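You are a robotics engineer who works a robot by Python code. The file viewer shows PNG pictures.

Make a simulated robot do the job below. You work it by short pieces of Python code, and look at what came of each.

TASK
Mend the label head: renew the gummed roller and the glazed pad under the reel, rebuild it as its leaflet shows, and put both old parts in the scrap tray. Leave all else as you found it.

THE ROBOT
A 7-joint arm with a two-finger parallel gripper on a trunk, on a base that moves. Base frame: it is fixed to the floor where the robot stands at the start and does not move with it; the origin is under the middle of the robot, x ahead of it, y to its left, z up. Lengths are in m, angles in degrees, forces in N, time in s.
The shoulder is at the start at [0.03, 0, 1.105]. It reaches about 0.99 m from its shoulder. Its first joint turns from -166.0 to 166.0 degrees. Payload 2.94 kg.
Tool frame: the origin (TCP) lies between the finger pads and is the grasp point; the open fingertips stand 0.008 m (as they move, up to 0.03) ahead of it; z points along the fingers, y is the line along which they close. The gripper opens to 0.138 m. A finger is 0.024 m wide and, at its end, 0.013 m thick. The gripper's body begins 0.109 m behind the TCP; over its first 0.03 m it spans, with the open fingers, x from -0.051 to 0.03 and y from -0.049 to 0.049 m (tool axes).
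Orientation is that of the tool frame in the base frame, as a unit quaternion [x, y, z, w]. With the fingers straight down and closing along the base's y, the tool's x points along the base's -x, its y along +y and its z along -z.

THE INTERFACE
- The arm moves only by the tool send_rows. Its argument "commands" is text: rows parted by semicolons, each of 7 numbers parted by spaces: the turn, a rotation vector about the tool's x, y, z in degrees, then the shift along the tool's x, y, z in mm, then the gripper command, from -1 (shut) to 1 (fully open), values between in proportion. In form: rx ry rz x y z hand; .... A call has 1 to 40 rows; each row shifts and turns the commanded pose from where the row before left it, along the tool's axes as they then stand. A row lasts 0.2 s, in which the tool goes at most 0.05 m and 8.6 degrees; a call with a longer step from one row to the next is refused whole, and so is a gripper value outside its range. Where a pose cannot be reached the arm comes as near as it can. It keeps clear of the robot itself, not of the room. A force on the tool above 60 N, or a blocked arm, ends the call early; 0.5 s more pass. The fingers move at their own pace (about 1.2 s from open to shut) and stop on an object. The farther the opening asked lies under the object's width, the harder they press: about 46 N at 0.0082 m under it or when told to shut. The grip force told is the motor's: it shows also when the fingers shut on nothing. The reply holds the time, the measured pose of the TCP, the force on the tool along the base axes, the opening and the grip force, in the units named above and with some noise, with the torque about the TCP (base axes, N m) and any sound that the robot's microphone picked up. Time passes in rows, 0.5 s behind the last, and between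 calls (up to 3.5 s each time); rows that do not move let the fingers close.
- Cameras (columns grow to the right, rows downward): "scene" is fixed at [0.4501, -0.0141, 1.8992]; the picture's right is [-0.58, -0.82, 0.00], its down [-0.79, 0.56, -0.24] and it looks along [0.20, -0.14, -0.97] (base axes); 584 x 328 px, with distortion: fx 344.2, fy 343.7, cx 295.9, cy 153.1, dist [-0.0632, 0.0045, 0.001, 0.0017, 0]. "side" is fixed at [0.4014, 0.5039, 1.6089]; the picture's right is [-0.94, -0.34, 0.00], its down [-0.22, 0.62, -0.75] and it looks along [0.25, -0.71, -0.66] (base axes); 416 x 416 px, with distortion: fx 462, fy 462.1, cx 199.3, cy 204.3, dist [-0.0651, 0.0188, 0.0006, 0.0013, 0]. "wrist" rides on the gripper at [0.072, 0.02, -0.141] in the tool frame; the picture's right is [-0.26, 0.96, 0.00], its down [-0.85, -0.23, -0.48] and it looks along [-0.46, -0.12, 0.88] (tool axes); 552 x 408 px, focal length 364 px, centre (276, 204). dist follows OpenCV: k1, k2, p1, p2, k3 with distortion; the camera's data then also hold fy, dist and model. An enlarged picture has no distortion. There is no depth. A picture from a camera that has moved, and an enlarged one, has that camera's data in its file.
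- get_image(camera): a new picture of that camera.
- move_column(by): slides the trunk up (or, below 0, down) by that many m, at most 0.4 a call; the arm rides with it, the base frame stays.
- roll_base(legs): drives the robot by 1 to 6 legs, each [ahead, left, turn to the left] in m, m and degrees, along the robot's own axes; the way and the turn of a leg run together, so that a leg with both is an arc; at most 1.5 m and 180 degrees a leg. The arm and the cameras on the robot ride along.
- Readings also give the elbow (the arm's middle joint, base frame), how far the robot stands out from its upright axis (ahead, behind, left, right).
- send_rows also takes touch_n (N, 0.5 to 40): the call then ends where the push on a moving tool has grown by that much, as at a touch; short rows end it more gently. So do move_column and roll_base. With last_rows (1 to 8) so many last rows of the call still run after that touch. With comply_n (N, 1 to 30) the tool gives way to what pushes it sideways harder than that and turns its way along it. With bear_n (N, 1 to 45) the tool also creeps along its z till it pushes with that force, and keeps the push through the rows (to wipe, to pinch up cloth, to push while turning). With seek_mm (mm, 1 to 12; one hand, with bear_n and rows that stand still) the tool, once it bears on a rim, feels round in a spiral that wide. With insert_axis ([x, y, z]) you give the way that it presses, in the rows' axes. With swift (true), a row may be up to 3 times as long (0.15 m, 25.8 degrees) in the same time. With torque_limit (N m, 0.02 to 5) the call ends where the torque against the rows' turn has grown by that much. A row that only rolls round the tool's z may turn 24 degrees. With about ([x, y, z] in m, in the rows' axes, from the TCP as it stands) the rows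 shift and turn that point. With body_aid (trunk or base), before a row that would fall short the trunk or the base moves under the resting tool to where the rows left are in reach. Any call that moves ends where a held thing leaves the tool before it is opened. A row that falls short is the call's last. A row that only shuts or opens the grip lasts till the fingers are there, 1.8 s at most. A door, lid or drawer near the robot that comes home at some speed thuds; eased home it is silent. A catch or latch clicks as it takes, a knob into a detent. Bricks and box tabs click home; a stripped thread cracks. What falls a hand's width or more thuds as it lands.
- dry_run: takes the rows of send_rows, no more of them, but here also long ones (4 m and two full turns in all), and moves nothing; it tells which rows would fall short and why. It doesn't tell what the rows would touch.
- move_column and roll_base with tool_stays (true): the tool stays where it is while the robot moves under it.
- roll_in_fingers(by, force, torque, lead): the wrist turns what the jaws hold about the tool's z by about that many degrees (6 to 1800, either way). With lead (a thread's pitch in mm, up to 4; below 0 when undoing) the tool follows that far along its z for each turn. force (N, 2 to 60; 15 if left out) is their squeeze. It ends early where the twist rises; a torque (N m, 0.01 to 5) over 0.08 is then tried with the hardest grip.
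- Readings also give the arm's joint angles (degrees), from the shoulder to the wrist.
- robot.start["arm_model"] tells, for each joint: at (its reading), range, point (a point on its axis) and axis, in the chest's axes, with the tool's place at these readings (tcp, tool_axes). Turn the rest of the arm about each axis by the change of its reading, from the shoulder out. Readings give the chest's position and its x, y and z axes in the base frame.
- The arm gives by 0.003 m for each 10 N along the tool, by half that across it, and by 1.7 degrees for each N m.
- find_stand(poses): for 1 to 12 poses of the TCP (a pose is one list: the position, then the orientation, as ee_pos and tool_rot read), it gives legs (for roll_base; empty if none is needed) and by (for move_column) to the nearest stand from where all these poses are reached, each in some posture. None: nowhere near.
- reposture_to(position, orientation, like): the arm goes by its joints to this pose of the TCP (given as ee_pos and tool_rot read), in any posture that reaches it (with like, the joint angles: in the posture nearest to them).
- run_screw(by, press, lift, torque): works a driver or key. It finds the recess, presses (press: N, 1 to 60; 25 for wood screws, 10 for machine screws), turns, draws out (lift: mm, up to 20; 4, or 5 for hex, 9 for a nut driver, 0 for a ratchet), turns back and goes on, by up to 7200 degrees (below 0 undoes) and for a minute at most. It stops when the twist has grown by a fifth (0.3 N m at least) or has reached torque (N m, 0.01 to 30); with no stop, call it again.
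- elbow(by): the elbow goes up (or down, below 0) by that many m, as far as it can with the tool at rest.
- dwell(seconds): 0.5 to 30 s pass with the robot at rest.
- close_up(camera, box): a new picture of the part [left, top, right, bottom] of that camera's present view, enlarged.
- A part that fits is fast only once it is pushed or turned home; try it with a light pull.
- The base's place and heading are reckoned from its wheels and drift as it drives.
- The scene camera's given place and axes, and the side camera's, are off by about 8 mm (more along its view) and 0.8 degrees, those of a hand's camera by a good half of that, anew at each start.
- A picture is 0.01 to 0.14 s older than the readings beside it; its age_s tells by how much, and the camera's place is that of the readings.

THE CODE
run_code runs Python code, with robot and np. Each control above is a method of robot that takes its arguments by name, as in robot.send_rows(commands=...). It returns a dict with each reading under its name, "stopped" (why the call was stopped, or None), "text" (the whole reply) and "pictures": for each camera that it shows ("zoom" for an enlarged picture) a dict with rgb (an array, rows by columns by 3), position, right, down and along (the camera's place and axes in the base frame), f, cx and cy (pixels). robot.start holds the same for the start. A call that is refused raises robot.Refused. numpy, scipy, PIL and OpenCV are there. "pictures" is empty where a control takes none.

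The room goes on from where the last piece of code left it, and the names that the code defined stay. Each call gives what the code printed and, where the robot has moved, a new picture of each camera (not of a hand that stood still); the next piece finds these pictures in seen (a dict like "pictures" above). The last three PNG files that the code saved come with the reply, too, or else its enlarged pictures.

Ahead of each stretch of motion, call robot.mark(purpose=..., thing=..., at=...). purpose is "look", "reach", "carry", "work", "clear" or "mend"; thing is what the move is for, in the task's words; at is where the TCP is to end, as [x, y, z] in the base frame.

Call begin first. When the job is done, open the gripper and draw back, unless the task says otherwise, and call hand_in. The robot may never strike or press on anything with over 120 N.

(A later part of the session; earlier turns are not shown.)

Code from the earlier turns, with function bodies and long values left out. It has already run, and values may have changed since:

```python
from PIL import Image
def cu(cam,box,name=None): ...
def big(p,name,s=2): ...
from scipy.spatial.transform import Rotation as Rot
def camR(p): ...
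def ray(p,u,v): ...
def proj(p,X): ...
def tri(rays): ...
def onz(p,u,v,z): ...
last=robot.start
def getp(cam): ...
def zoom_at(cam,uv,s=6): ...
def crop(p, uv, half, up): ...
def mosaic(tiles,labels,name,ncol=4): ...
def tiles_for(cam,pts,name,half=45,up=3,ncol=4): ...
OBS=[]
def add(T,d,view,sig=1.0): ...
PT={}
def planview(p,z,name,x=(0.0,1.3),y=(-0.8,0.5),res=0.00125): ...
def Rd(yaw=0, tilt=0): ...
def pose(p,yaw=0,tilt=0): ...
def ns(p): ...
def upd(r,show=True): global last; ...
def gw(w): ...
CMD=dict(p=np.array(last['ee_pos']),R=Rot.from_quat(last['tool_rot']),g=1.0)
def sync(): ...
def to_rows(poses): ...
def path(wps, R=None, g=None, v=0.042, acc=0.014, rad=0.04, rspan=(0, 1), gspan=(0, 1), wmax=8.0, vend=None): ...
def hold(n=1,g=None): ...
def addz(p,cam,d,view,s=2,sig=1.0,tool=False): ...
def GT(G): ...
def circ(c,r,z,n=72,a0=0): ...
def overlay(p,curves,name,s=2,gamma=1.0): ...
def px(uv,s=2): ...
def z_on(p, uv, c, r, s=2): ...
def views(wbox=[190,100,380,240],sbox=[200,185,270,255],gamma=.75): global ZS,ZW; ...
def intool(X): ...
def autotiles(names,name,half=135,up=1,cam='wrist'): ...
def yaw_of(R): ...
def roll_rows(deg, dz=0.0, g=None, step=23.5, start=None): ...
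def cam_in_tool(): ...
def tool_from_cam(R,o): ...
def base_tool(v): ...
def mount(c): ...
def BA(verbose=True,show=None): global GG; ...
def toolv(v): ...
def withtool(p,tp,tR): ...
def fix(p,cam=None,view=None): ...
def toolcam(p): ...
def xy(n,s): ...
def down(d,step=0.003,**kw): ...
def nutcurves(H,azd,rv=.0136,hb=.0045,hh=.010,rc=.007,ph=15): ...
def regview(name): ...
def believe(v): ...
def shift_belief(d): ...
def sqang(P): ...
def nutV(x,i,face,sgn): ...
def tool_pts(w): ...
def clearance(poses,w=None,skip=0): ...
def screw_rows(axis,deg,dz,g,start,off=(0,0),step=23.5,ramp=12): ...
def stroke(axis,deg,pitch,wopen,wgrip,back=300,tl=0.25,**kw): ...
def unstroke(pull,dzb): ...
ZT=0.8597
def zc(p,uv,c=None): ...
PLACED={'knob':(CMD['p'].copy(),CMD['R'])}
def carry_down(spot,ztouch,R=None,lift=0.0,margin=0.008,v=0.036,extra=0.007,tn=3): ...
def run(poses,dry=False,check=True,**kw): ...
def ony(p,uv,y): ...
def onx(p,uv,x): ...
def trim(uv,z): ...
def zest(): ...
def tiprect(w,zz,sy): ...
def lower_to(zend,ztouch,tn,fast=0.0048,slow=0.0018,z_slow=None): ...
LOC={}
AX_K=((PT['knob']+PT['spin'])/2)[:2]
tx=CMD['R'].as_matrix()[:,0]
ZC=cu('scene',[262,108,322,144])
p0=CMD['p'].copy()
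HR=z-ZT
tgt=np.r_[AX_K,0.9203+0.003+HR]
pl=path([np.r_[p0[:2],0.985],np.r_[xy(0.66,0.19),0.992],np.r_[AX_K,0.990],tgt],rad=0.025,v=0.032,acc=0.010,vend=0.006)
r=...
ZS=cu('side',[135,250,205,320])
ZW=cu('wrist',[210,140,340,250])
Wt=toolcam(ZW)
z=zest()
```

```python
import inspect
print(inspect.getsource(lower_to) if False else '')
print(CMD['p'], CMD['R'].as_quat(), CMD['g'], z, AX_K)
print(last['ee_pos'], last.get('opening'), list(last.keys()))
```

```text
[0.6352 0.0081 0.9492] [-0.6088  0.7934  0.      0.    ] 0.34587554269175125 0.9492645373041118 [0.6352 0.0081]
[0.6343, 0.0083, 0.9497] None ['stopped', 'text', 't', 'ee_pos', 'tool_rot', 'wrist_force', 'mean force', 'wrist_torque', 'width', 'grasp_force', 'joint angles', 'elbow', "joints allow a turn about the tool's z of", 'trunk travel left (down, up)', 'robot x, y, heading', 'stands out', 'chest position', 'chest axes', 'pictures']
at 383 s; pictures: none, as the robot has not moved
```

```python
robot.mark(purpose='carry',thing='label roll',at=[0.6352,0.0081,0.9244])
CMD['p']=np.r_[np.array(AX_K)[:2]-CMD['R'].apply([-0.00045,-0.0009,0])[:2],CMD['p'][2]]
r=lower_to(0.920,0.9244,5,z_slow=(0.944,0.955))
print(last['text'])
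```

```text
t 385.5 p [0.6369 0.0083 0.9243] yaw 75.0 zax [-0.0004 -0.0028] w 0.0988 gf 26.9 F [-0.5, -0.2, -0.4] mean None T [0.03, -0.04, -0.01]
   rows 10 err mm [1.7 0.2 0. ] q [24.9, 2.6, 3.4, 142.3, -0.5, 35.0, -96.0] STOP: stopped in row 9: the force on the tool changed by as much as was asked; the commanded pose now lies on the row's line, as far along as the tool got {}
t: 385.5
ee_pos: [0.6369, 0.0083, 0.9243]
tool_rot: [-0.609, 0.793, -0.001, -0.001]
wrist_force: [-0.5, -0.2, -0.4]
wrist_torque: [0.03, -0.04, -0.01]
width: 0.0988
grasp_force: 26.9
joint angles: [24.9, 2.6, 3.4, 142.3, -0.5, 35.0, -96.0]
elbow: [0.4216, 0.0943, 1.4621]
joints allow a turn about the tool's z of: [270.0, -70.0]
trunk travel left (down, up): [-0.326, 0.128]
robot x, y, heading: [0.3451, 0.1097, 0.0]
stands out: [0.362, 0.283, 0.283, 0.283]
chest position: [0.3463, 0.1117, 1.1058]
chest axes: [[1.0, 0.0008, 0.0], [-0.0008, 1.0, 0.0], [0.0, 0.0, 1.0]]
stopped in row 9: the force on the tool changed by as much as was asked; the commanded pose now lies on the row's line, as far along as the tool got
at 385 s; pictures: scene, wrist, side
```

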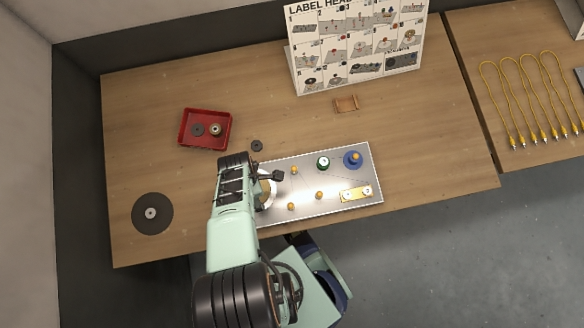

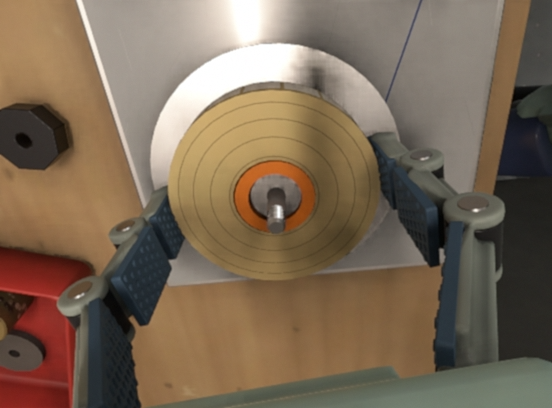

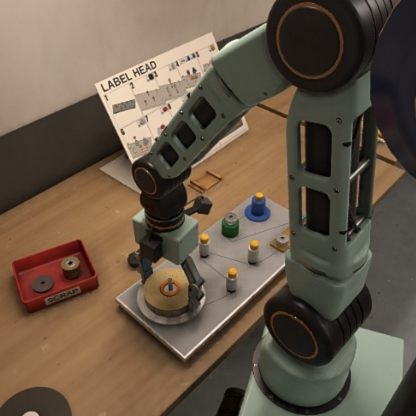

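```python
cu('side',[125,245,225,345]); cu('wrist',[180,120,370,260])
print(PLACED, LOC if 'LOC' in globals() else None)
```

```text
{'knob': (array([ 0.749 , -0.0735,  0.8925]), Rotation.from_matrix(array([[ 0.1736, -0.9848, -0.    ],
                            [-0.9848, -0.1736,  0.    ],
                            [-0.    ,  0.    , -1.    ]]))), 'upper': (array([0.7614, 0.302 , 0.893 ]), Rotation.from_matrix(array([[-0.1736, -0.9848,  0.    ],
                            [-0.9848,  0.1736,  0.    ],
                            [-0.    ,  0.    , -1.    ]]))), 'roll': (array([ 0.7341, -0.1988,  0.8843]), Rotation.from_matrix(array([[-0.2588, -0.9659,  0.    ],
                            [-0.9659,  0.2588,  0.    ],
                            [-0.    ,  0.    , -1.    ]]))), 'core': (array([0.7734, 0.1118, 0.8945]), Rotation.from_matrix(array([[-0.2588, -0.9659,  0.    ],
                            [-0.9659,  0.2588,  0.    ],
                            [-0.    ,  0.    , -1.    ]]))), 'lower': (array([0.6742, 0.1706, 0.8953]), Rotation.from_matrix(array([[-0.2588, -0.9659,  0.    ],
                            [-0.9659,  0.2588,  0.    ],
                            [-0.    ,  0.    , -1.    ]])))} {'lowH': array([0.6739, 0.1681, 0.8817]), 'coreH': array([0.7743, 0.1121, 0.8815]), 'knobT': array([ 0.7498, -0.0735,  0.8775])}
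at 385 s; pictures: 491_zoom.png, 492_zoom.png
```

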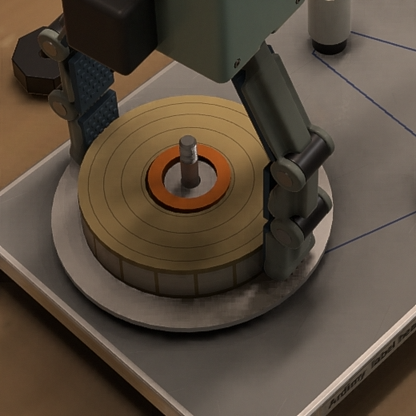

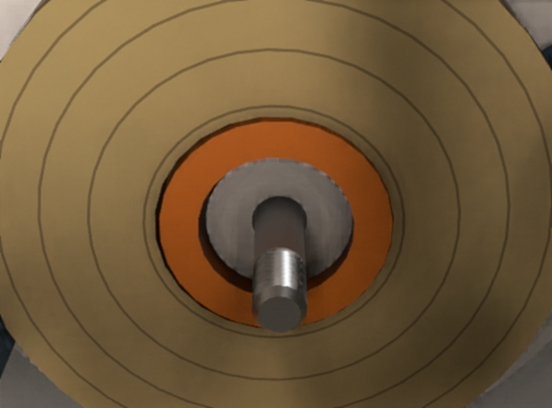

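```python
robot.mark(purpose='clear',thing='label roll',at=[0.6352,0.0081,0.975])
r=run(hold(1,gw(0.116)))
U=PLACED['upper'][0]
print(ns(U))
robot.mark(purpose='reach',thing='upper flange',at=[U[0],U[1],0.92])
p0=CMD['p'].copy()
pl=path([np.r_[p0[:2],0.982],np.r_[xy(0.60,0.36)[:2],0.985],np.r_[U[:2],0.965],np.r_[U[:2],0.92]],R=Rd(80,0),g=gw(0.05),rspan=(0.2,0.85),gspan=(0.3,0.85),rad=0.03,vend=0.01)
print(clearance(pl))
print(robot.dry_run(commands=to_rows(pl))['text'])
for p,R,g in pl: print(p.round(3),round((g+1)*.0691,3))
```

```text
t 386.0 p [0.6369 0.0083 0.9243] yaw 75.0 zax [-0.0004 -0.0028] w 0.116 gf 0.1 F [0.7, 0.6, 0.1] mean [0.11, -0.09, 0.01] T [0.0, 0.01, 0.01]
   rows 1 err mm [1.7 0.2 0. ] q [24.9, 2.6, 3.4, 142.3, -0.5, 35.0, -96.0]  {}
[0.5748 0.5835]
[[ 45  69  94  95  95  92  88  85  81  75  55  38  31]
 [ 15  38  63  65  65  78 107 142 180 214 225 225 222]
 [ 55  55  47  55  85 124 164 205 232 257 256 247 244]]
every row is in reach
[0.635 0.008 0.934] 0.116
[0.635 0.008 0.957] 0.116
[0.649 0.027 0.982] 0.116
[0.674 0.06  0.984] 0.116
[0.695 0.096 0.984] 0.107
[0.709 0.134 0.981] 0.094
[0.721 0.174 0.977] 0.082
[0.734 0.213 0.973] 0.07
[0.746 0.253 0.97 ] 0.058
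[0.757 0.287 0.964] 0.05
[0.761 0.301 0.944] 0.05
[0.761 0.302 0.927] 0.05
[0.761 0.302 0.92 ] 0.05
at 386 s; pictures: scene, wrist, side
```

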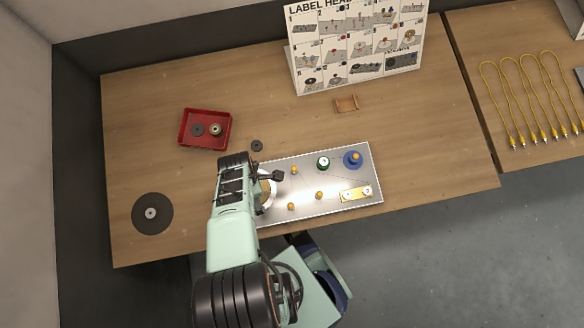

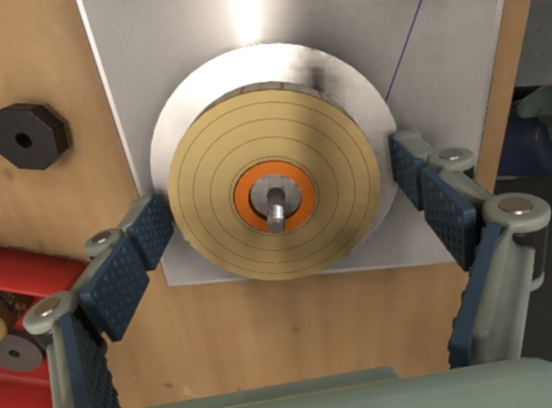

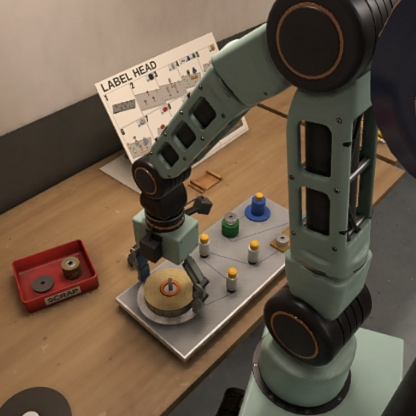

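```python
r=run(pl)
ZW=cu('wrist',[200,130,360,250])
```

```text
t 388.9 p [0.7615 0.302  0.9206] yaw 79.9 zax [ 0.0026 -0.0031] w 0.0497 gf 0.1 F [-0.5, 0.2, -0.5] mean None T [0.02, 0.02, 0.04]
   rows 13 err mm [0.1 0.  0.6] q [-7.9, 23.5, 21.9, 115.1, -12.7, 43.6, -42.5]  {}
at 389 s; pictures: scene, wrist, side, 498_zoom.png
```

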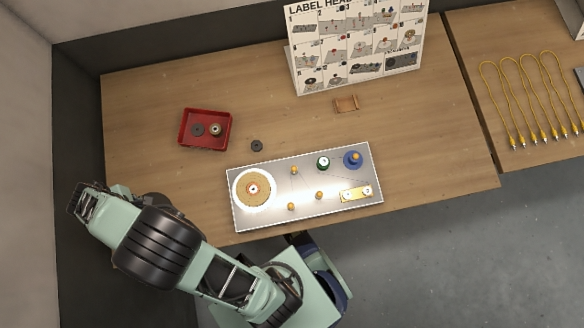

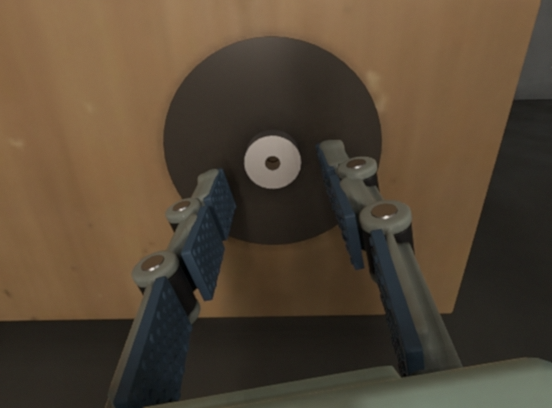

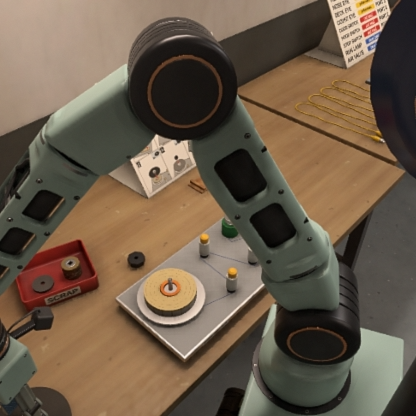

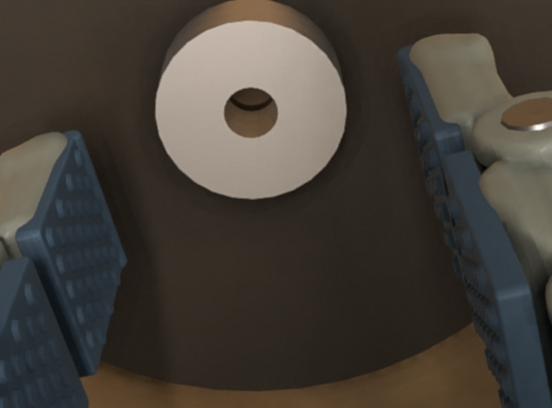

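```python
Wt=toolcam(ZW); z=zest()
zt=z-0.8745
o=onz(Wt,250.5,112.5,zt); print(o*1000)
overlay(Wt,[circ(o[:2],0.016,zt),circ(o[:2],0.0045,zt),circ((0,0),0.016,zt)],'ov.png')
L=cu('scene',[280,0,430,100]); Image.fromarray(L['rgb']).resize((1168,656),Image.LANCZOS).save('leaf.png')
S=cu('side',[125,245,225,345]); Image.fromarray(S['rgb']).resize((832,832),Image.LANCZOS).save('reel.png')
```

```text
z reading, cam, cmd 0.9206 0.9203725534644911 0.92
[ 1.2463 -0.6724 45.889 ]
at 389 s; pictures: ov.png, leaf.png, reel.png
```

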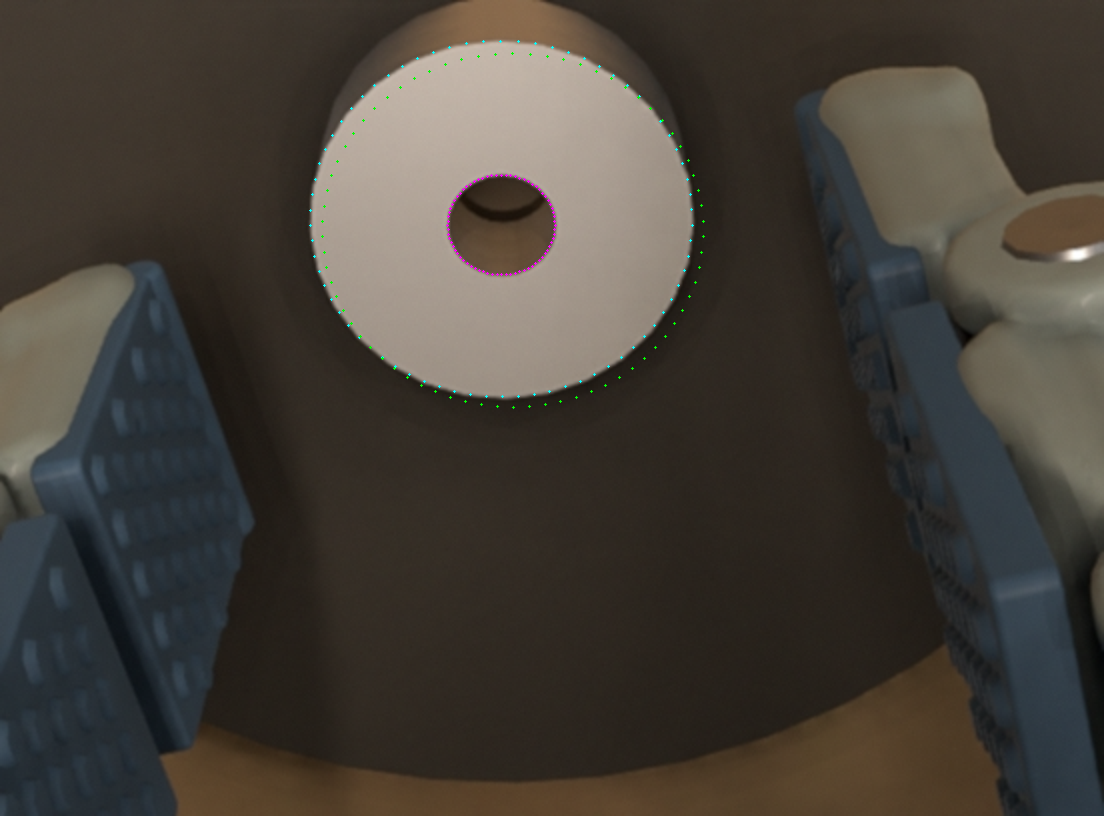

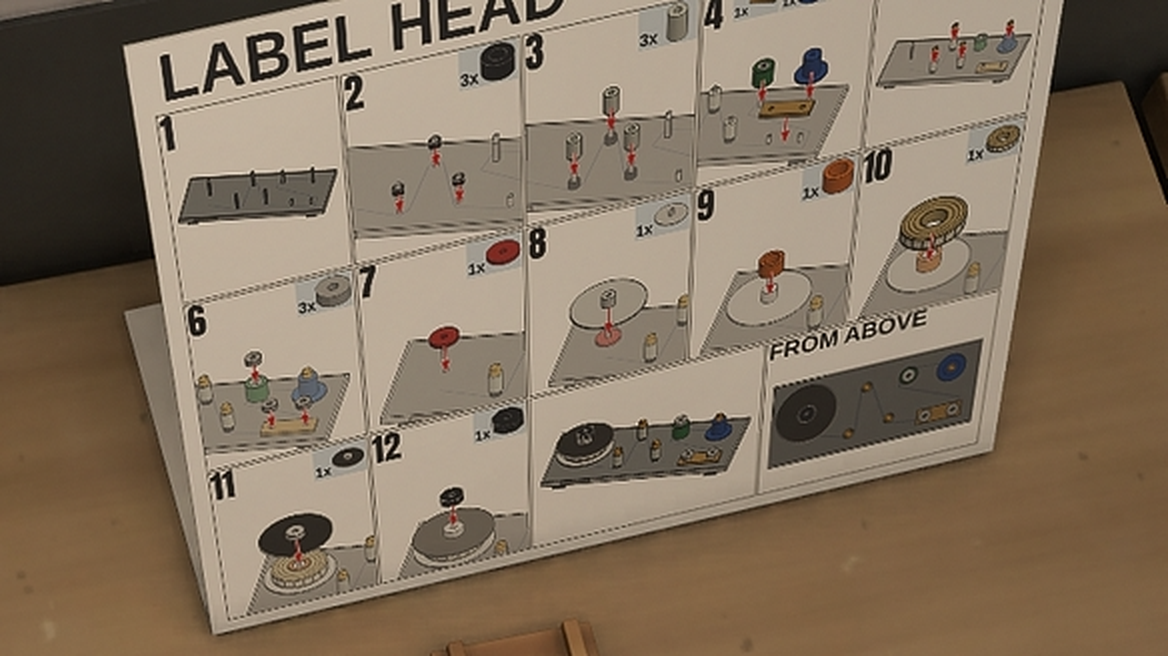

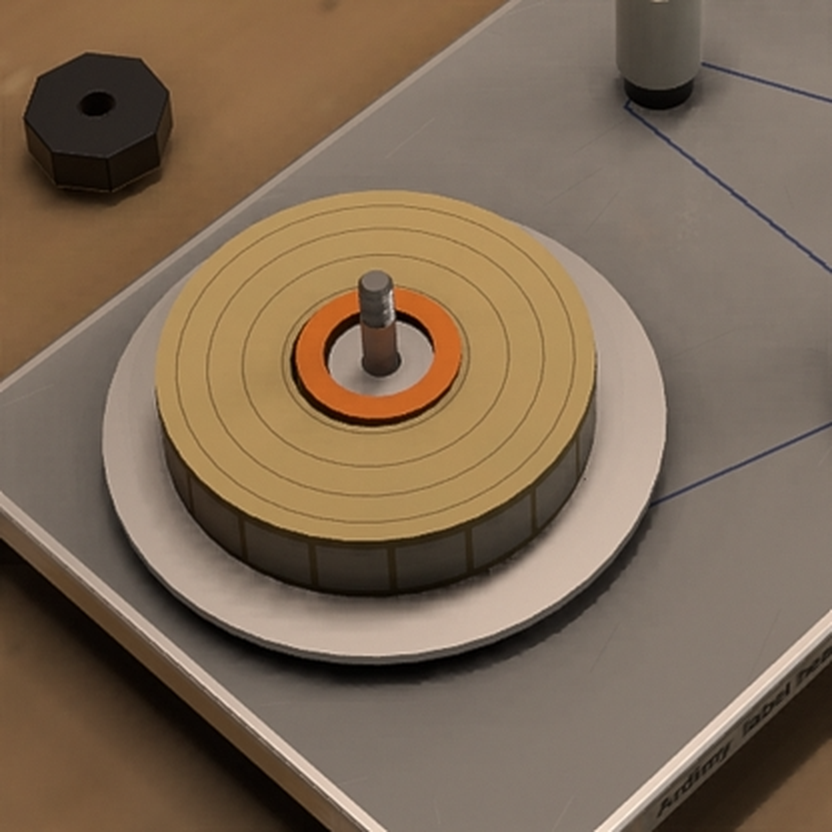

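```python
d=CMD['R'].apply([o[0],o[1],0]); tgt=np.r_[CMD['p'][:2]+d[:2],0.8935]
robot.mark(purpose='reach',thing='upper flange',at=list(tgt))
pl=path([np.r_[tgt[:2],0.908],tgt],g=gw(0.044),v=0.014,acc=0.008,vend=0.005,rad=0.008)
pl+=[(pl[-1][0],pl[-1][1],gw(0.023))]
r=run(pl)
ZW=cu('wrist',[200,140,360,260]); Wt=toolcam(ZW); z=zest()
```

```text
t 391.1 p [0.7619 0.3009 0.8939] yaw 79.9 zax [ 0.0026 -0.0031] w 0.0311 gf 40.6 F [0.0, 0.2, 0.1] mean None T [0.07, -0.02, -0.02]
   rows 5 err mm [0.1 0.3 0.4] q [-8.7, 26.5, 20.7, 116.1, -14.4, 39.8, -41.4]  {}
z reading, cam, cmd 0.8939 0.8945063420782684 0.8935
at 391 s; pictures: scene, wrist, side, 504_zoom.png
```

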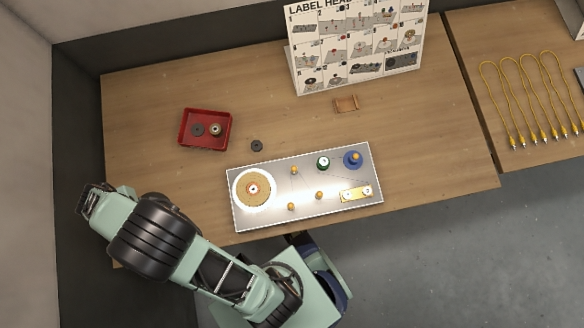

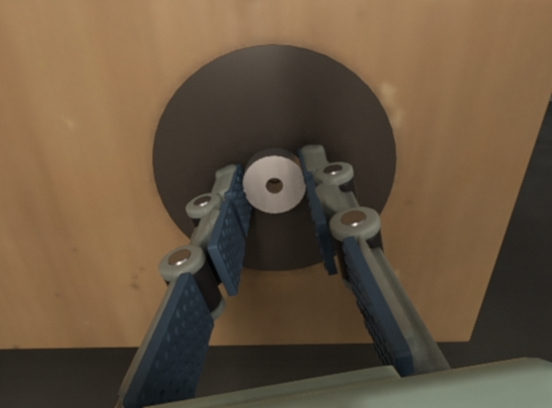

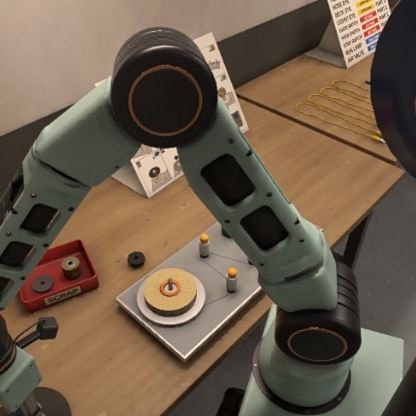

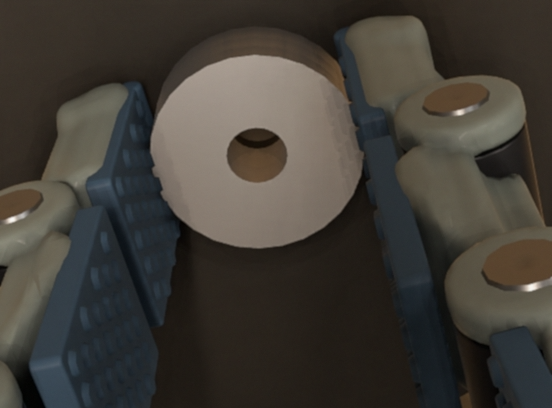

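```python
zt=z-0.8745
o=onz(Wt,257,155,zt); print(o*1000, z)
overlay(Wt,[circ(o[:2],0.016,zt),circ(o[:2],0.0045,zt)],'ov.png')
HU=z-ZT; OU=o.copy(); print(HU)
p0=CMD['p'].copy()
Rk=Rd(80,0); off=Rk.apply([o[0],o[1],0])[:2]
pl=path([np.r_[p0[:2],0.955],np.r_[xy(0.60,0.46)[:2],0.988],np.r_[xy(0.60,0.33)[:2],0.990],np.r_[np.array(AX_K)[:2]-off,0.986]],R=Rk,rad=0.035,v=0.036,acc=0.012,vend=0.008)
print(robot.dry_run(commands=to_rows(pl))['text'])
for p,R,g in pl: print(p.round(3),round(p[2]-HU,4),np.linalg.norm(p[:2]-AX_K).round(3))
```

```text
[-0.5416 -0.0244 19.5625] 0.8940625368313075
0.03436253683130752
every row is in reach
[0.762 0.301 0.902] 0.8675 0.319
[0.762 0.301 0.922] 0.8877 0.319
[0.759 0.29  0.951] 0.9171 0.308
[0.752 0.259 0.966] 0.932 0.277
[0.745 0.225 0.975] 0.9411 0.243
[0.737 0.191 0.984] 0.9494 0.21
[0.725 0.158 0.988] 0.9537 0.175
[0.711 0.125 0.989] 0.9545 0.139
[0.697 0.092 0.989] 0.9551 0.104
[0.68  0.061 0.989] 0.955 0.069
[0.662 0.038 0.988] 0.9539 0.04
[0.648 0.022 0.987] 0.9527 0.019
[0.639 0.012 0.986] 0.952 0.005
[0.635 0.008 0.986] 0.9516 0.001
at 391 s; pictures: scene, wrist, side, ov.png
```

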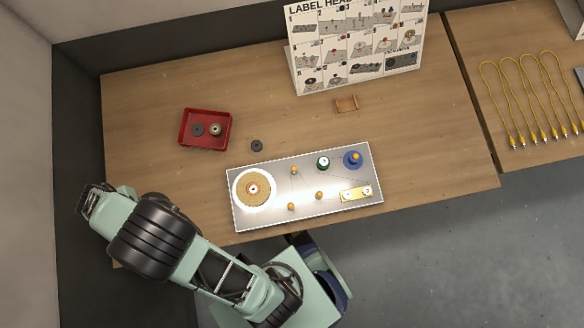

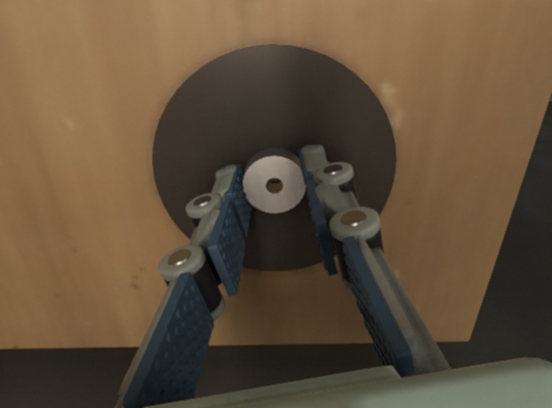

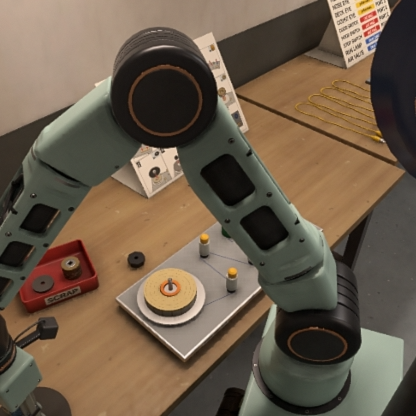

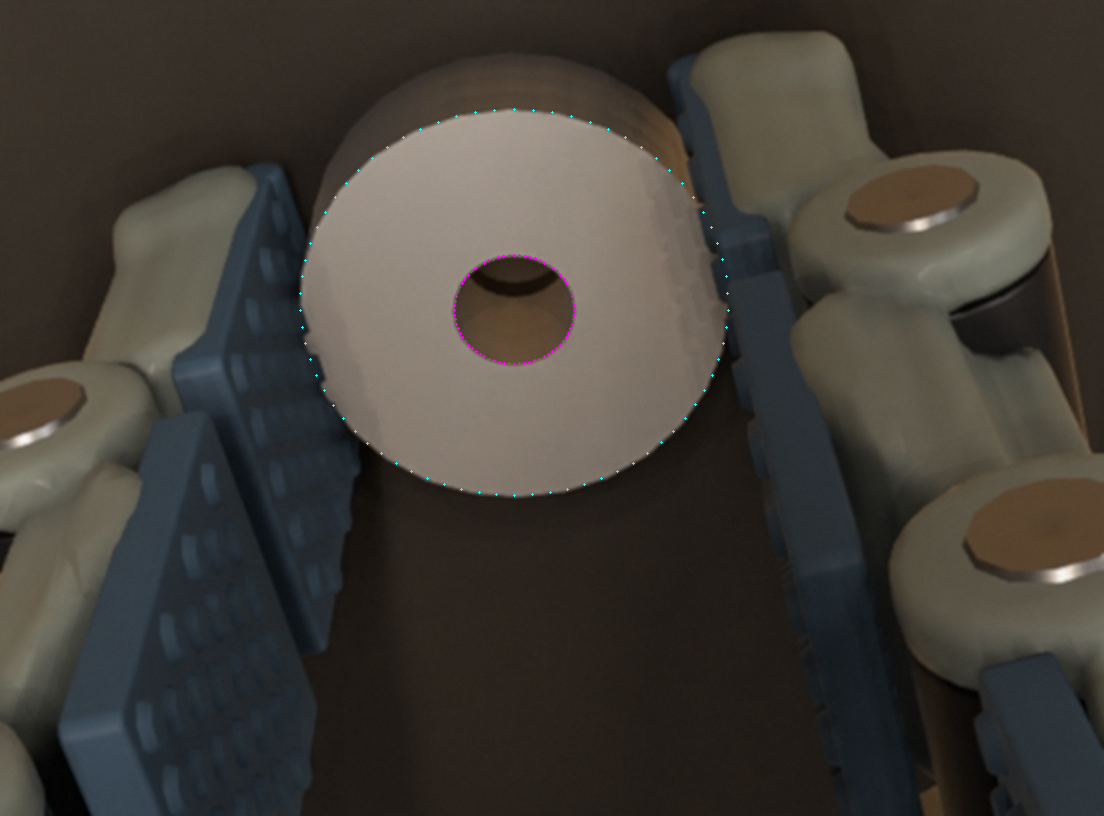

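```python
tgt=np.r_[np.array(AX_K)[:2]-off,0.9868]
robot.mark(purpose='carry',thing='upper flange',at=[tgt[0],tgt[1],0.955])
pl=path([np.r_[p0[:2],0.955],np.r_[xy(0.60,0.46)[:2],0.989],np.r_[xy(0.60,0.33)[:2],0.991],tgt],R=Rk,rad=0.035,v=0.036,acc=0.012,vend=0.008)
r=run(pl)
ZW=cu('wrist',[200,140,360,260]); Wt=toolcam(ZW); z=zest()
ZS=cu('side',[140,235,200,295])
print(list(PT.keys()))
```

```text
t 394.3 p [0.6351 0.008  0.9876] yaw 79.9 zax [ 0.0028 -0.0002] w 0.0311 gf 40.1 F [-0.1, -0.4, -1.3] mean None T [0.03, 0.0, -0.01]
   rows 14 err mm [0.  0.5 0.8] q [25.0, -6.1, 2.9, 137.8, 0.4, 48.1, -102.2]  {}
z reading, cam, cmd 0.9876 0.9893597334683194 0.9868
['knob', 'nut', 'capB', 'cap1', 'cap2', 'cap3', 'pad', 'green', 'c_ll', 'c_ul', 'v1', 'c_lr', 'nutA', 'Tpd45', 'Tpm45', 'Ttip45', 'c_ur', 'nutB', 'v2', 'Tpd36', 'Tpm36', 'Ttip36', 'Tpd42', 'nut2', 'stud', 'rtop', 'nutH', 'g2', 'n3', 'spin', 'lowH', 'coreH', 'knobT', 'lh2', 'lh3']
at 394 s; pictures: scene, wrist, side, 510_zoom.png, 511_zoom.png
```

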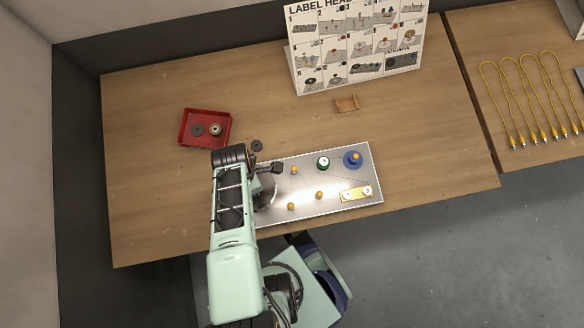

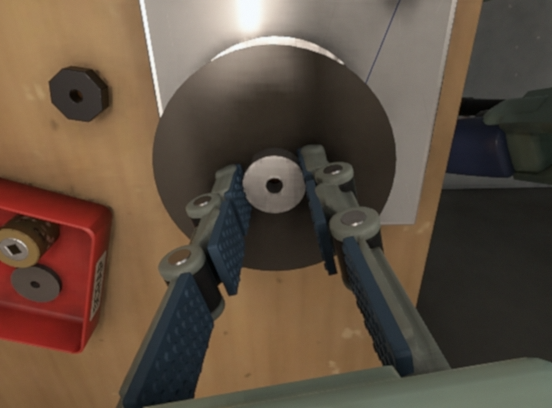

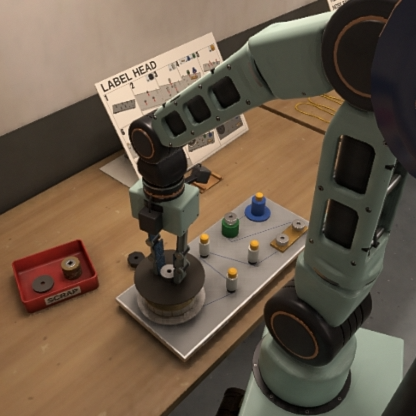

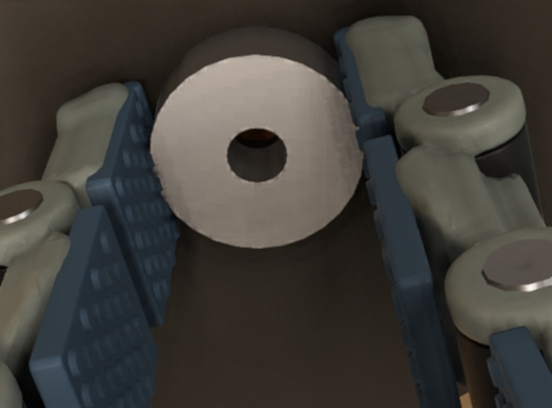

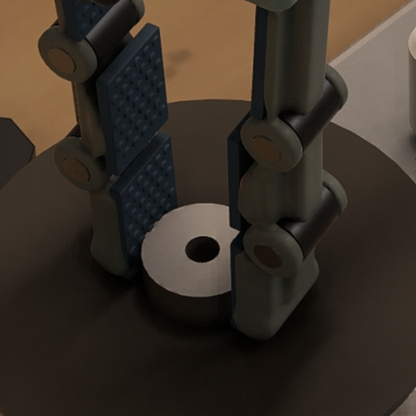

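```python
WP=seen['wrist']
PT['uh']=np.r_[AX_K,z-0.0195]
T=autotiles(['c_ll','c_ul','knobT','cap1','cap2','uh'],'tiles.png')
print({k:(v['off']) for k,v in T.items()})
Sf=fix(ZS,'side')
print(proj(Sf,PT['uh']))
overlay(Sf,[circ(AX_K,0.0045,z-0.0195),circ(AX_K,0.016,z-0.0195)],'ov.png')
```

```text
{'c_ll': (0, 0), 'c_ul': (270, 0), 'knobT': (540, 0), 'uh': (810, 0)}
[203.0681 249.7221]
at 394 s; pictures: tiles.png, ov.png
```

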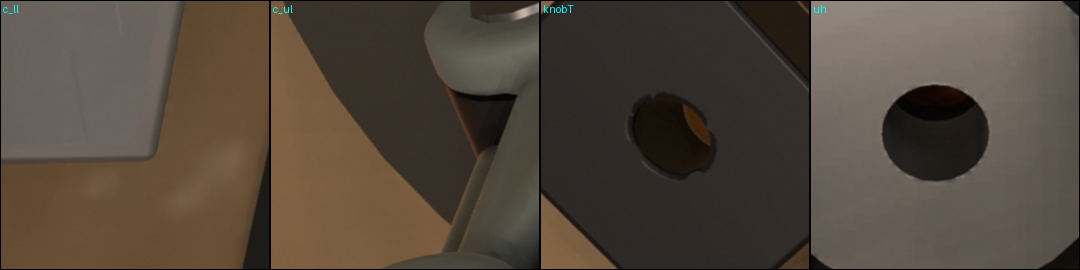

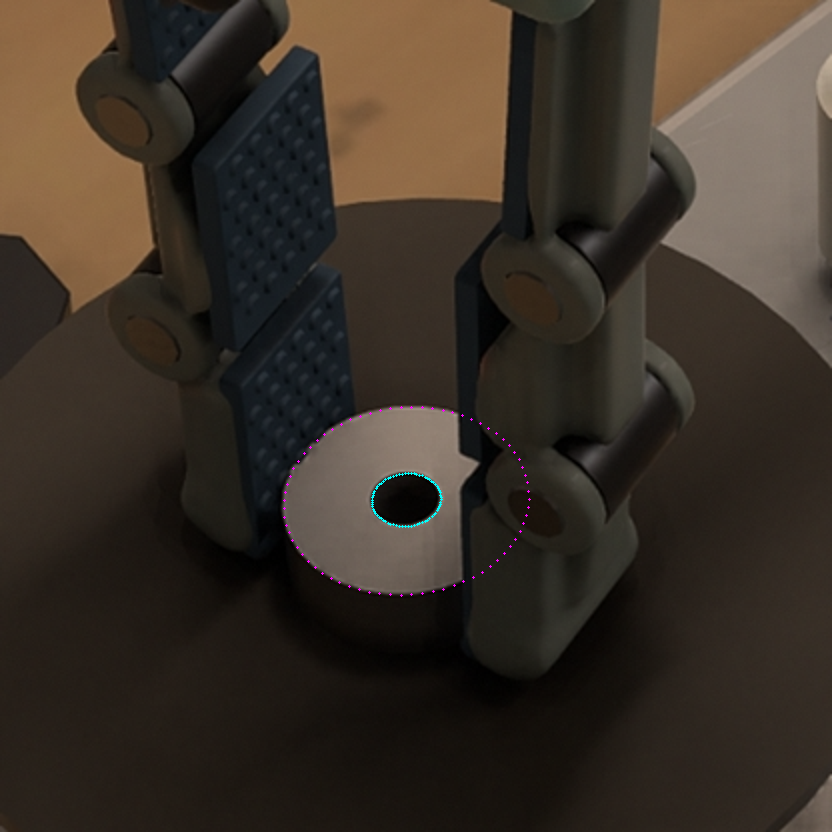

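```python
im=np.array(Image.open('tiles.png').convert('RGB')).astype(float)
t=im[:270,:270].mean(2); t=np.clip((t-80)/(125-80),0,1)*255
Image.fromarray(t.astype(np.uint8)).resize((810,810),Image.BICUBIC).save('t1.png')
print([ (o['view'],o['k']) for o in OBS if o['k'] in('c_ll','knobT')], PT['c_ll'],PT['knobT'],PT['spin'])
```

```text
[('scene', 'c_ll'), ('side', 'c_ll'), ('side', 'knobT'), ('w14', 'knobT'), ('w14', 'c_ll'), ('w15', 'c_ll'), ('w15', 'knobT')] [0.5667 0.1156 0.8895] [ 0.7501 -0.0738  0.8775] [0.6353 0.0082 0.9465]
at 394 s; pictures: t1.png
```

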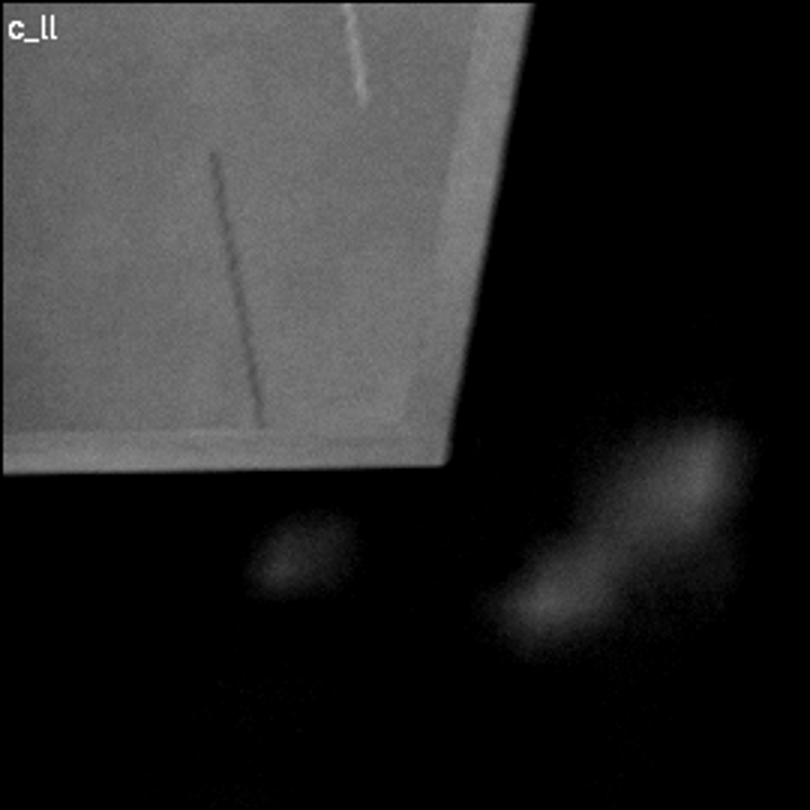

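```python
regview('w16')
add(T,{'c_ll':(133.5,140.5),'knobT':(671,135),'uh':(935,132)},'w16')
addz(ZS,'side',{'uh':(405,499)},'side')
BA(show=['uh','spin','knobT','c_ll'])
print(toolv('w16')[0], CMD['p'])
```

```text
cost 41.736692226228406 175 G [ 0.0018  0.0012 -0.001 ]
scene [1.9511 4.9681 1.757 ] [ 0.3422 -0.1863  0.0739] sd [1.9323 2.5206 1.2467]
side [ 6.3644  1.8426 -0.4558] [ 0.054  -0.1535  0.1298] sd [1.625  1.8742 1.4468]
wrist [-0.4357 -1.3113 -8.013 ] [-0.1809  0.3437 -0.1702] sd [0.1734 0.2929 0.4263]
c_ll [0.5667 0.1158 0.8895] [0.3121 0.3838 0.1   ]
spin [0.6353 0.0082 0.9465] [0.3988 0.4526 0.8263]
knobT [ 0.7503 -0.0739  0.8773] [0.5731 0.3236 0.7773]
uh [0.6357 0.0075 0.9679] [0.2812 0.3101 0.4866]
[0.6354 0.0068 0.9881] [0.6351 0.0075 0.9868]
at 394 s; pictures: none, as the robot has not moved
```

```python
CMD['p']=np.r_[np.array(AX_K)[:2]-np.array([-0.0003,0.00055]),CMD['p'][2]]
r=lower_to(0.950,0.9547,5,z_slow=(0.966,0.987))
print(last['text'])
ZW=cu('wrist',[200,140,360,260]); Wt=toolcam(ZW); z=zest()
ZS=cu('side',[125,245,225,345])
```

```text
t 397.3 p [0.6349 0.0085 0.9686] yaw 79.9 zax [ 0.0026 -0.0031] w 0.0311 gf 40.4 F [0.3, -0.7, -0.8] mean None T [-0.01, 0.0, 0.0]
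   rows 18 err mm [-0.3  0.4  0. ] q [24.7, -3.9, 2.9, 139.3, 0.2, 44.4, -101.9] STOP: stopped in row 12: the force on the tool changed by as much as was asked; the commanded pose now lies on the row's line, as far along as the tool got {}
t: 397.3
ee_pos: [0.6349, 0.0085, 0.9686]
tool_rot: [-0.642, 0.767, -0.002, 0.0]
wrist_force: [0.3, -0.7, -0.8]
wrist_torque: [-0.01, 0.0, 0.0]
width: 0.0311
grasp_force: 40.4
joint angles: [24.7, -3.9, 2.9, 139.3, 0.2, 44.4, -101.9]
elbow: [0.3843, 0.1089, 1.4661]
joints allow a turn about the tool's z of: [270.0, -70.0]
trunk travel left (down, up): [-0.326, 0.128]
robot x, y, heading: [0.345, 0.1097, 0.0]
stands out: [0.342, 0.283, 0.283, 0.283]
chest position: [0.3463, 0.1117, 1.1058]
chest axes: [[1.0, 0.0008, 0.0], [-0.0008, 1.0, 0.0], [0.0, 0.0, 1.0]]
stopped in row 12: the force on the tool changed by as much as was asked; the commanded pose now lies on the row's line, as far along as the tool got
z reading, cam, cmd 0.9686 0.9704036625339127 0.9686
at 397 s; pictures: scene, wrist, side, 519_zoom.png, 520_zoom.png
```

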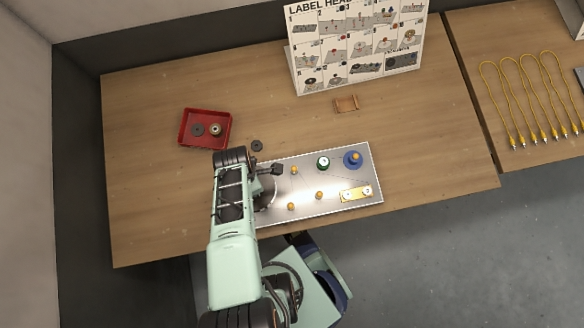

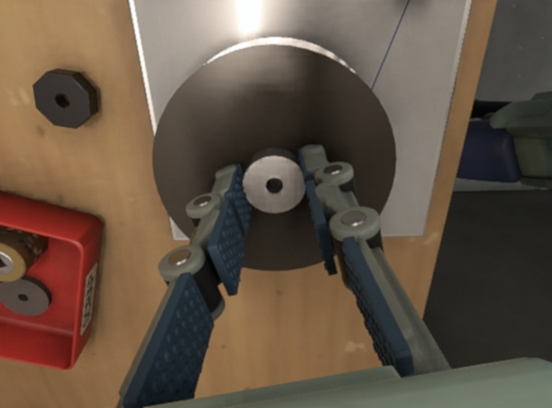

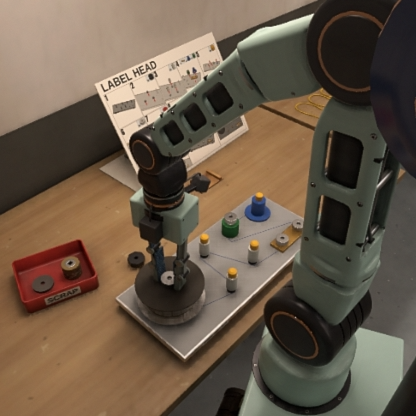

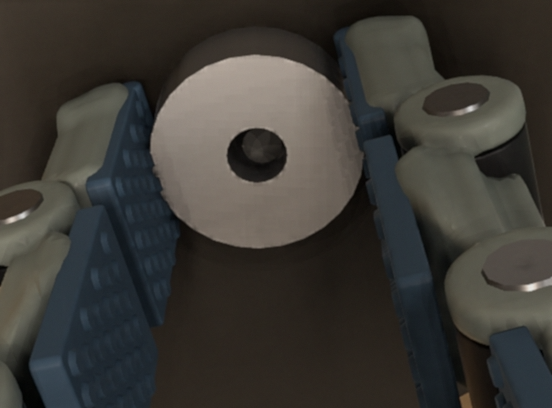

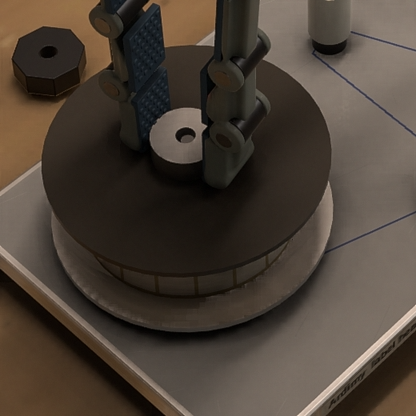

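```python
ZW=cu('wrist',[244,163,304,207]); Wt=toolcam(ZW); z=zest()
zt=z-0.9465
overlay(Wt,[circ(OU[:2],0.0045,OU[2]),circ(OU[:2],0.0029,zt),circ(OU[:2],0.0037,zt+0.0008)],'ov.png',gamma=0.55)
ZS=cu('side',[157,265,183,291]); Sf=fix(ZS,'side')
overlay(Sf,[circ(AX_K,0.0045,z-OU[2]),circ(AX_K,0.0029,0.9465)],'ov2.png',gamma=0.55)
```

```text
z reading, cam, cmd 0.9686 0.9704036625339127 0.9686
at 397 s; pictures: ov.png, ov2.png
```

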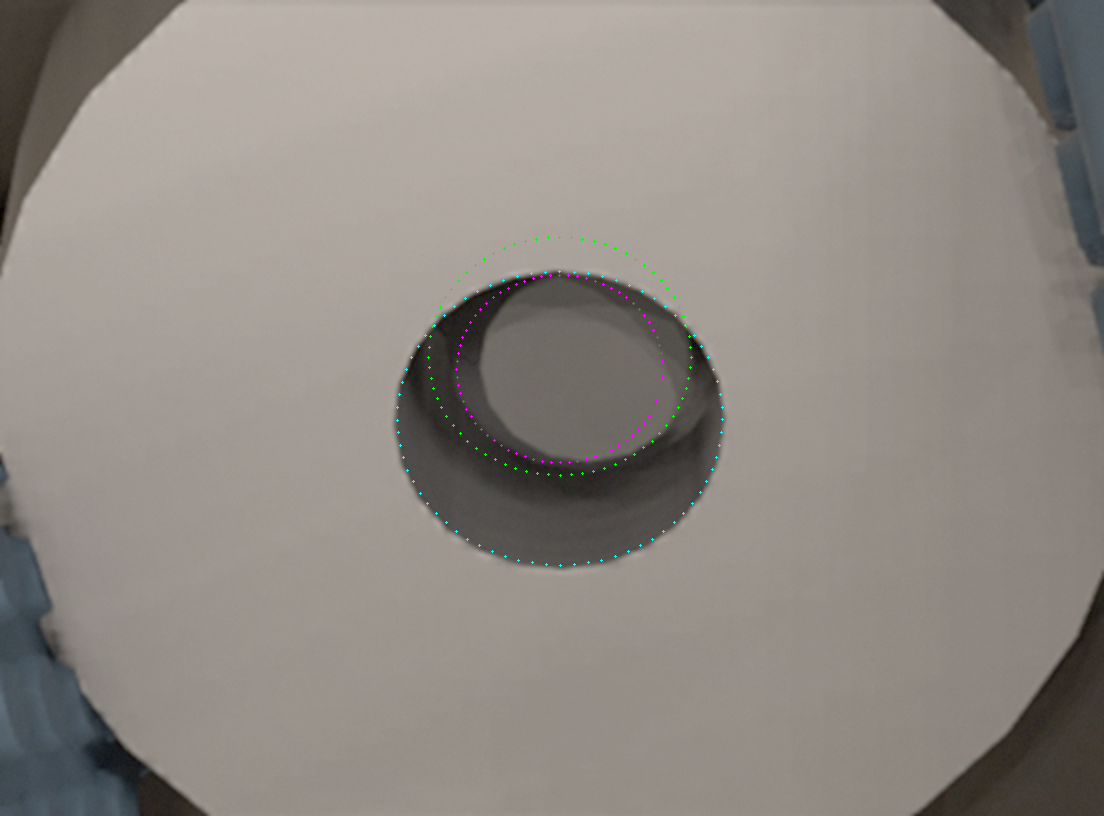

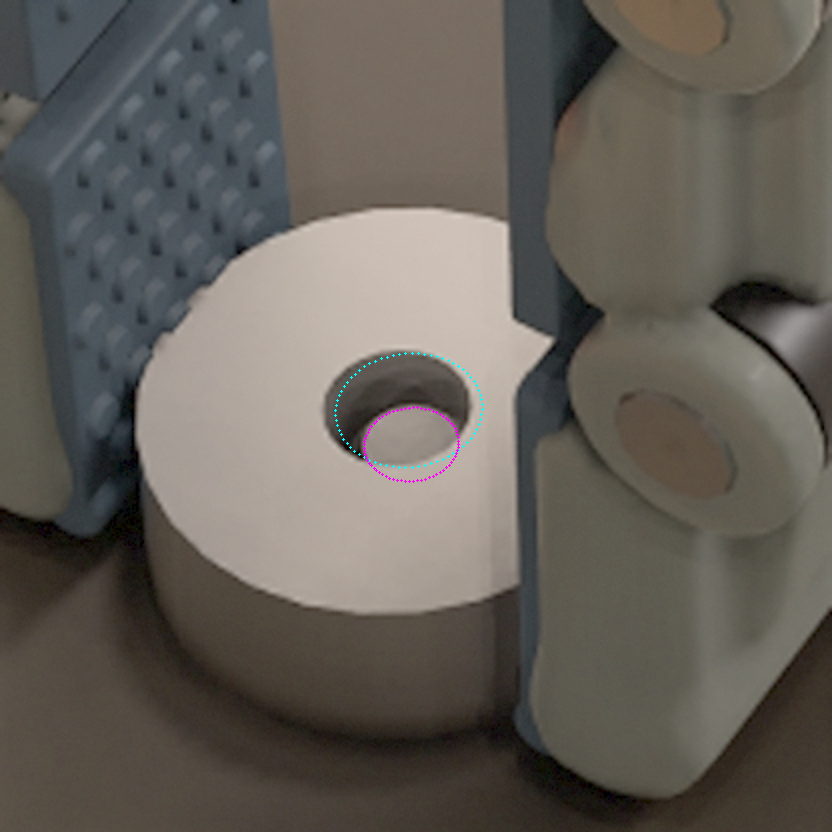

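```python
CMD['p']=np.r_[np.array(AX_K)[:2]-np.array([-0.00085,-0.00005]),CMD['p'][2]]
z0=CMD['p'][2]
zs=[z0+0.0006,z0-0.0006,z0-0.0022,z0-0.0045,z0-0.008,z0-0.0105,z0-0.0123,z0-0.0141,z0-0.0159,z0-0.0177]
r=run([(np.r_[AX_K,zz],CMD['R'],CMD['g']) for zz in zs],touch_n=5)
ZW=cu('wrist',[200,140,360,260]); Wt=toolcam(ZW); z=zest()
ZS=cu('side',[125,245,225,345])
```

```text
t 398.6 p [0.6354 0.0064 0.9681] yaw 79.9 zax [ 0.0026 -0.0031] w 0.0309 gf 40.4 F [-0.6, 0.0, -0.2] mean None T [-0.02, 0.01, 0.0]
   rows 10 err mm [ 0.2 -1.7  0. ] q [24.8, -4.1, 2.8, 139.6, 0.2, 44.4, -102.0] STOP: stopped in row 4: the force on the tool changed by as much as was asked; the commanded pose now lies on the row's line, as far along as the tool got {}
z reading, cam, cmd 0.9681 0.9685290759223824 0.9681
at 399 s; pictures: scene, wrist, side, 526_zoom.png, 527_zoom.png
```

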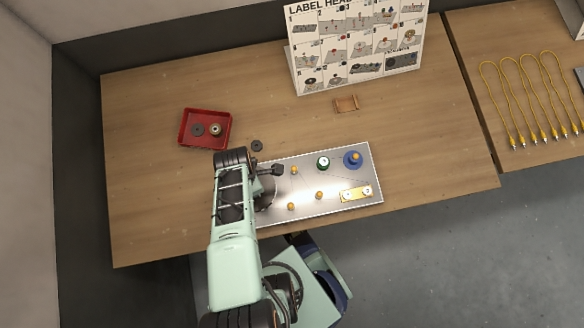

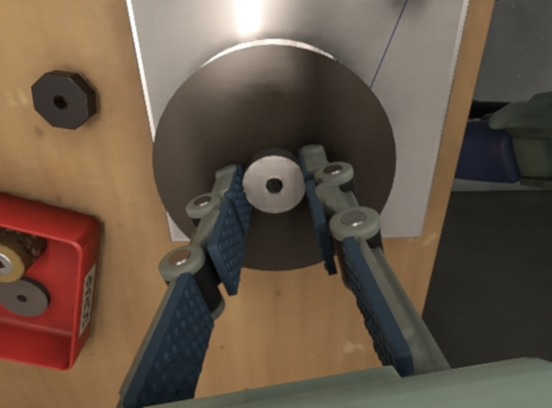

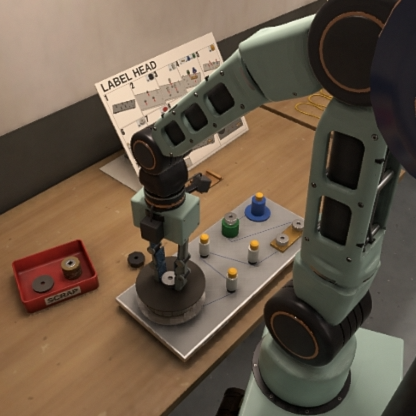

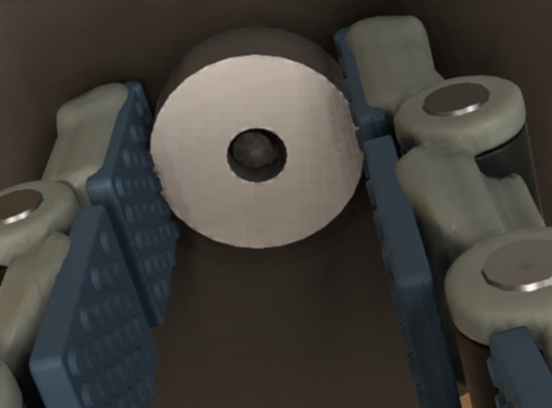

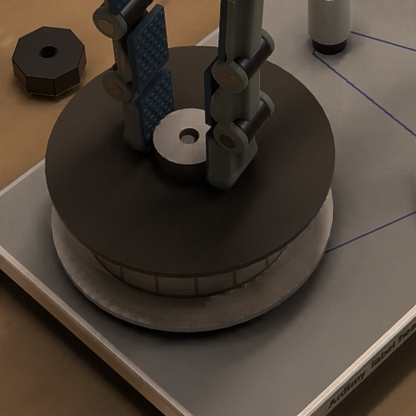

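```python
ZW=cu('wrist',[244,163,304,207]); Wt=toolcam(ZW); z=zest()
zt=z-0.9465
overlay(Wt,[circ(OU[:2],0.0045,OU[2]),circ(OU[:2],0.0029,zt),circ(OU[:2],0.0037,zt+0.0008)],'ov.png',gamma=0.55)
ZS=cu('side',[157,265,183,291]); Sf=fix(ZS,'side')
overlay(Sf,[circ(AX_K,0.0045,z-OU[2]),circ(AX_K,0.0029,0.9465)],'ov2.png',gamma=0.55)
print(CMD['p'])
```

```text
z reading, cam, cmd 0.9681 0.9685290759223824 0.9681
[0.6352 0.0081 0.9681]
at 399 s; pictures: ov.png, ov2.png
```

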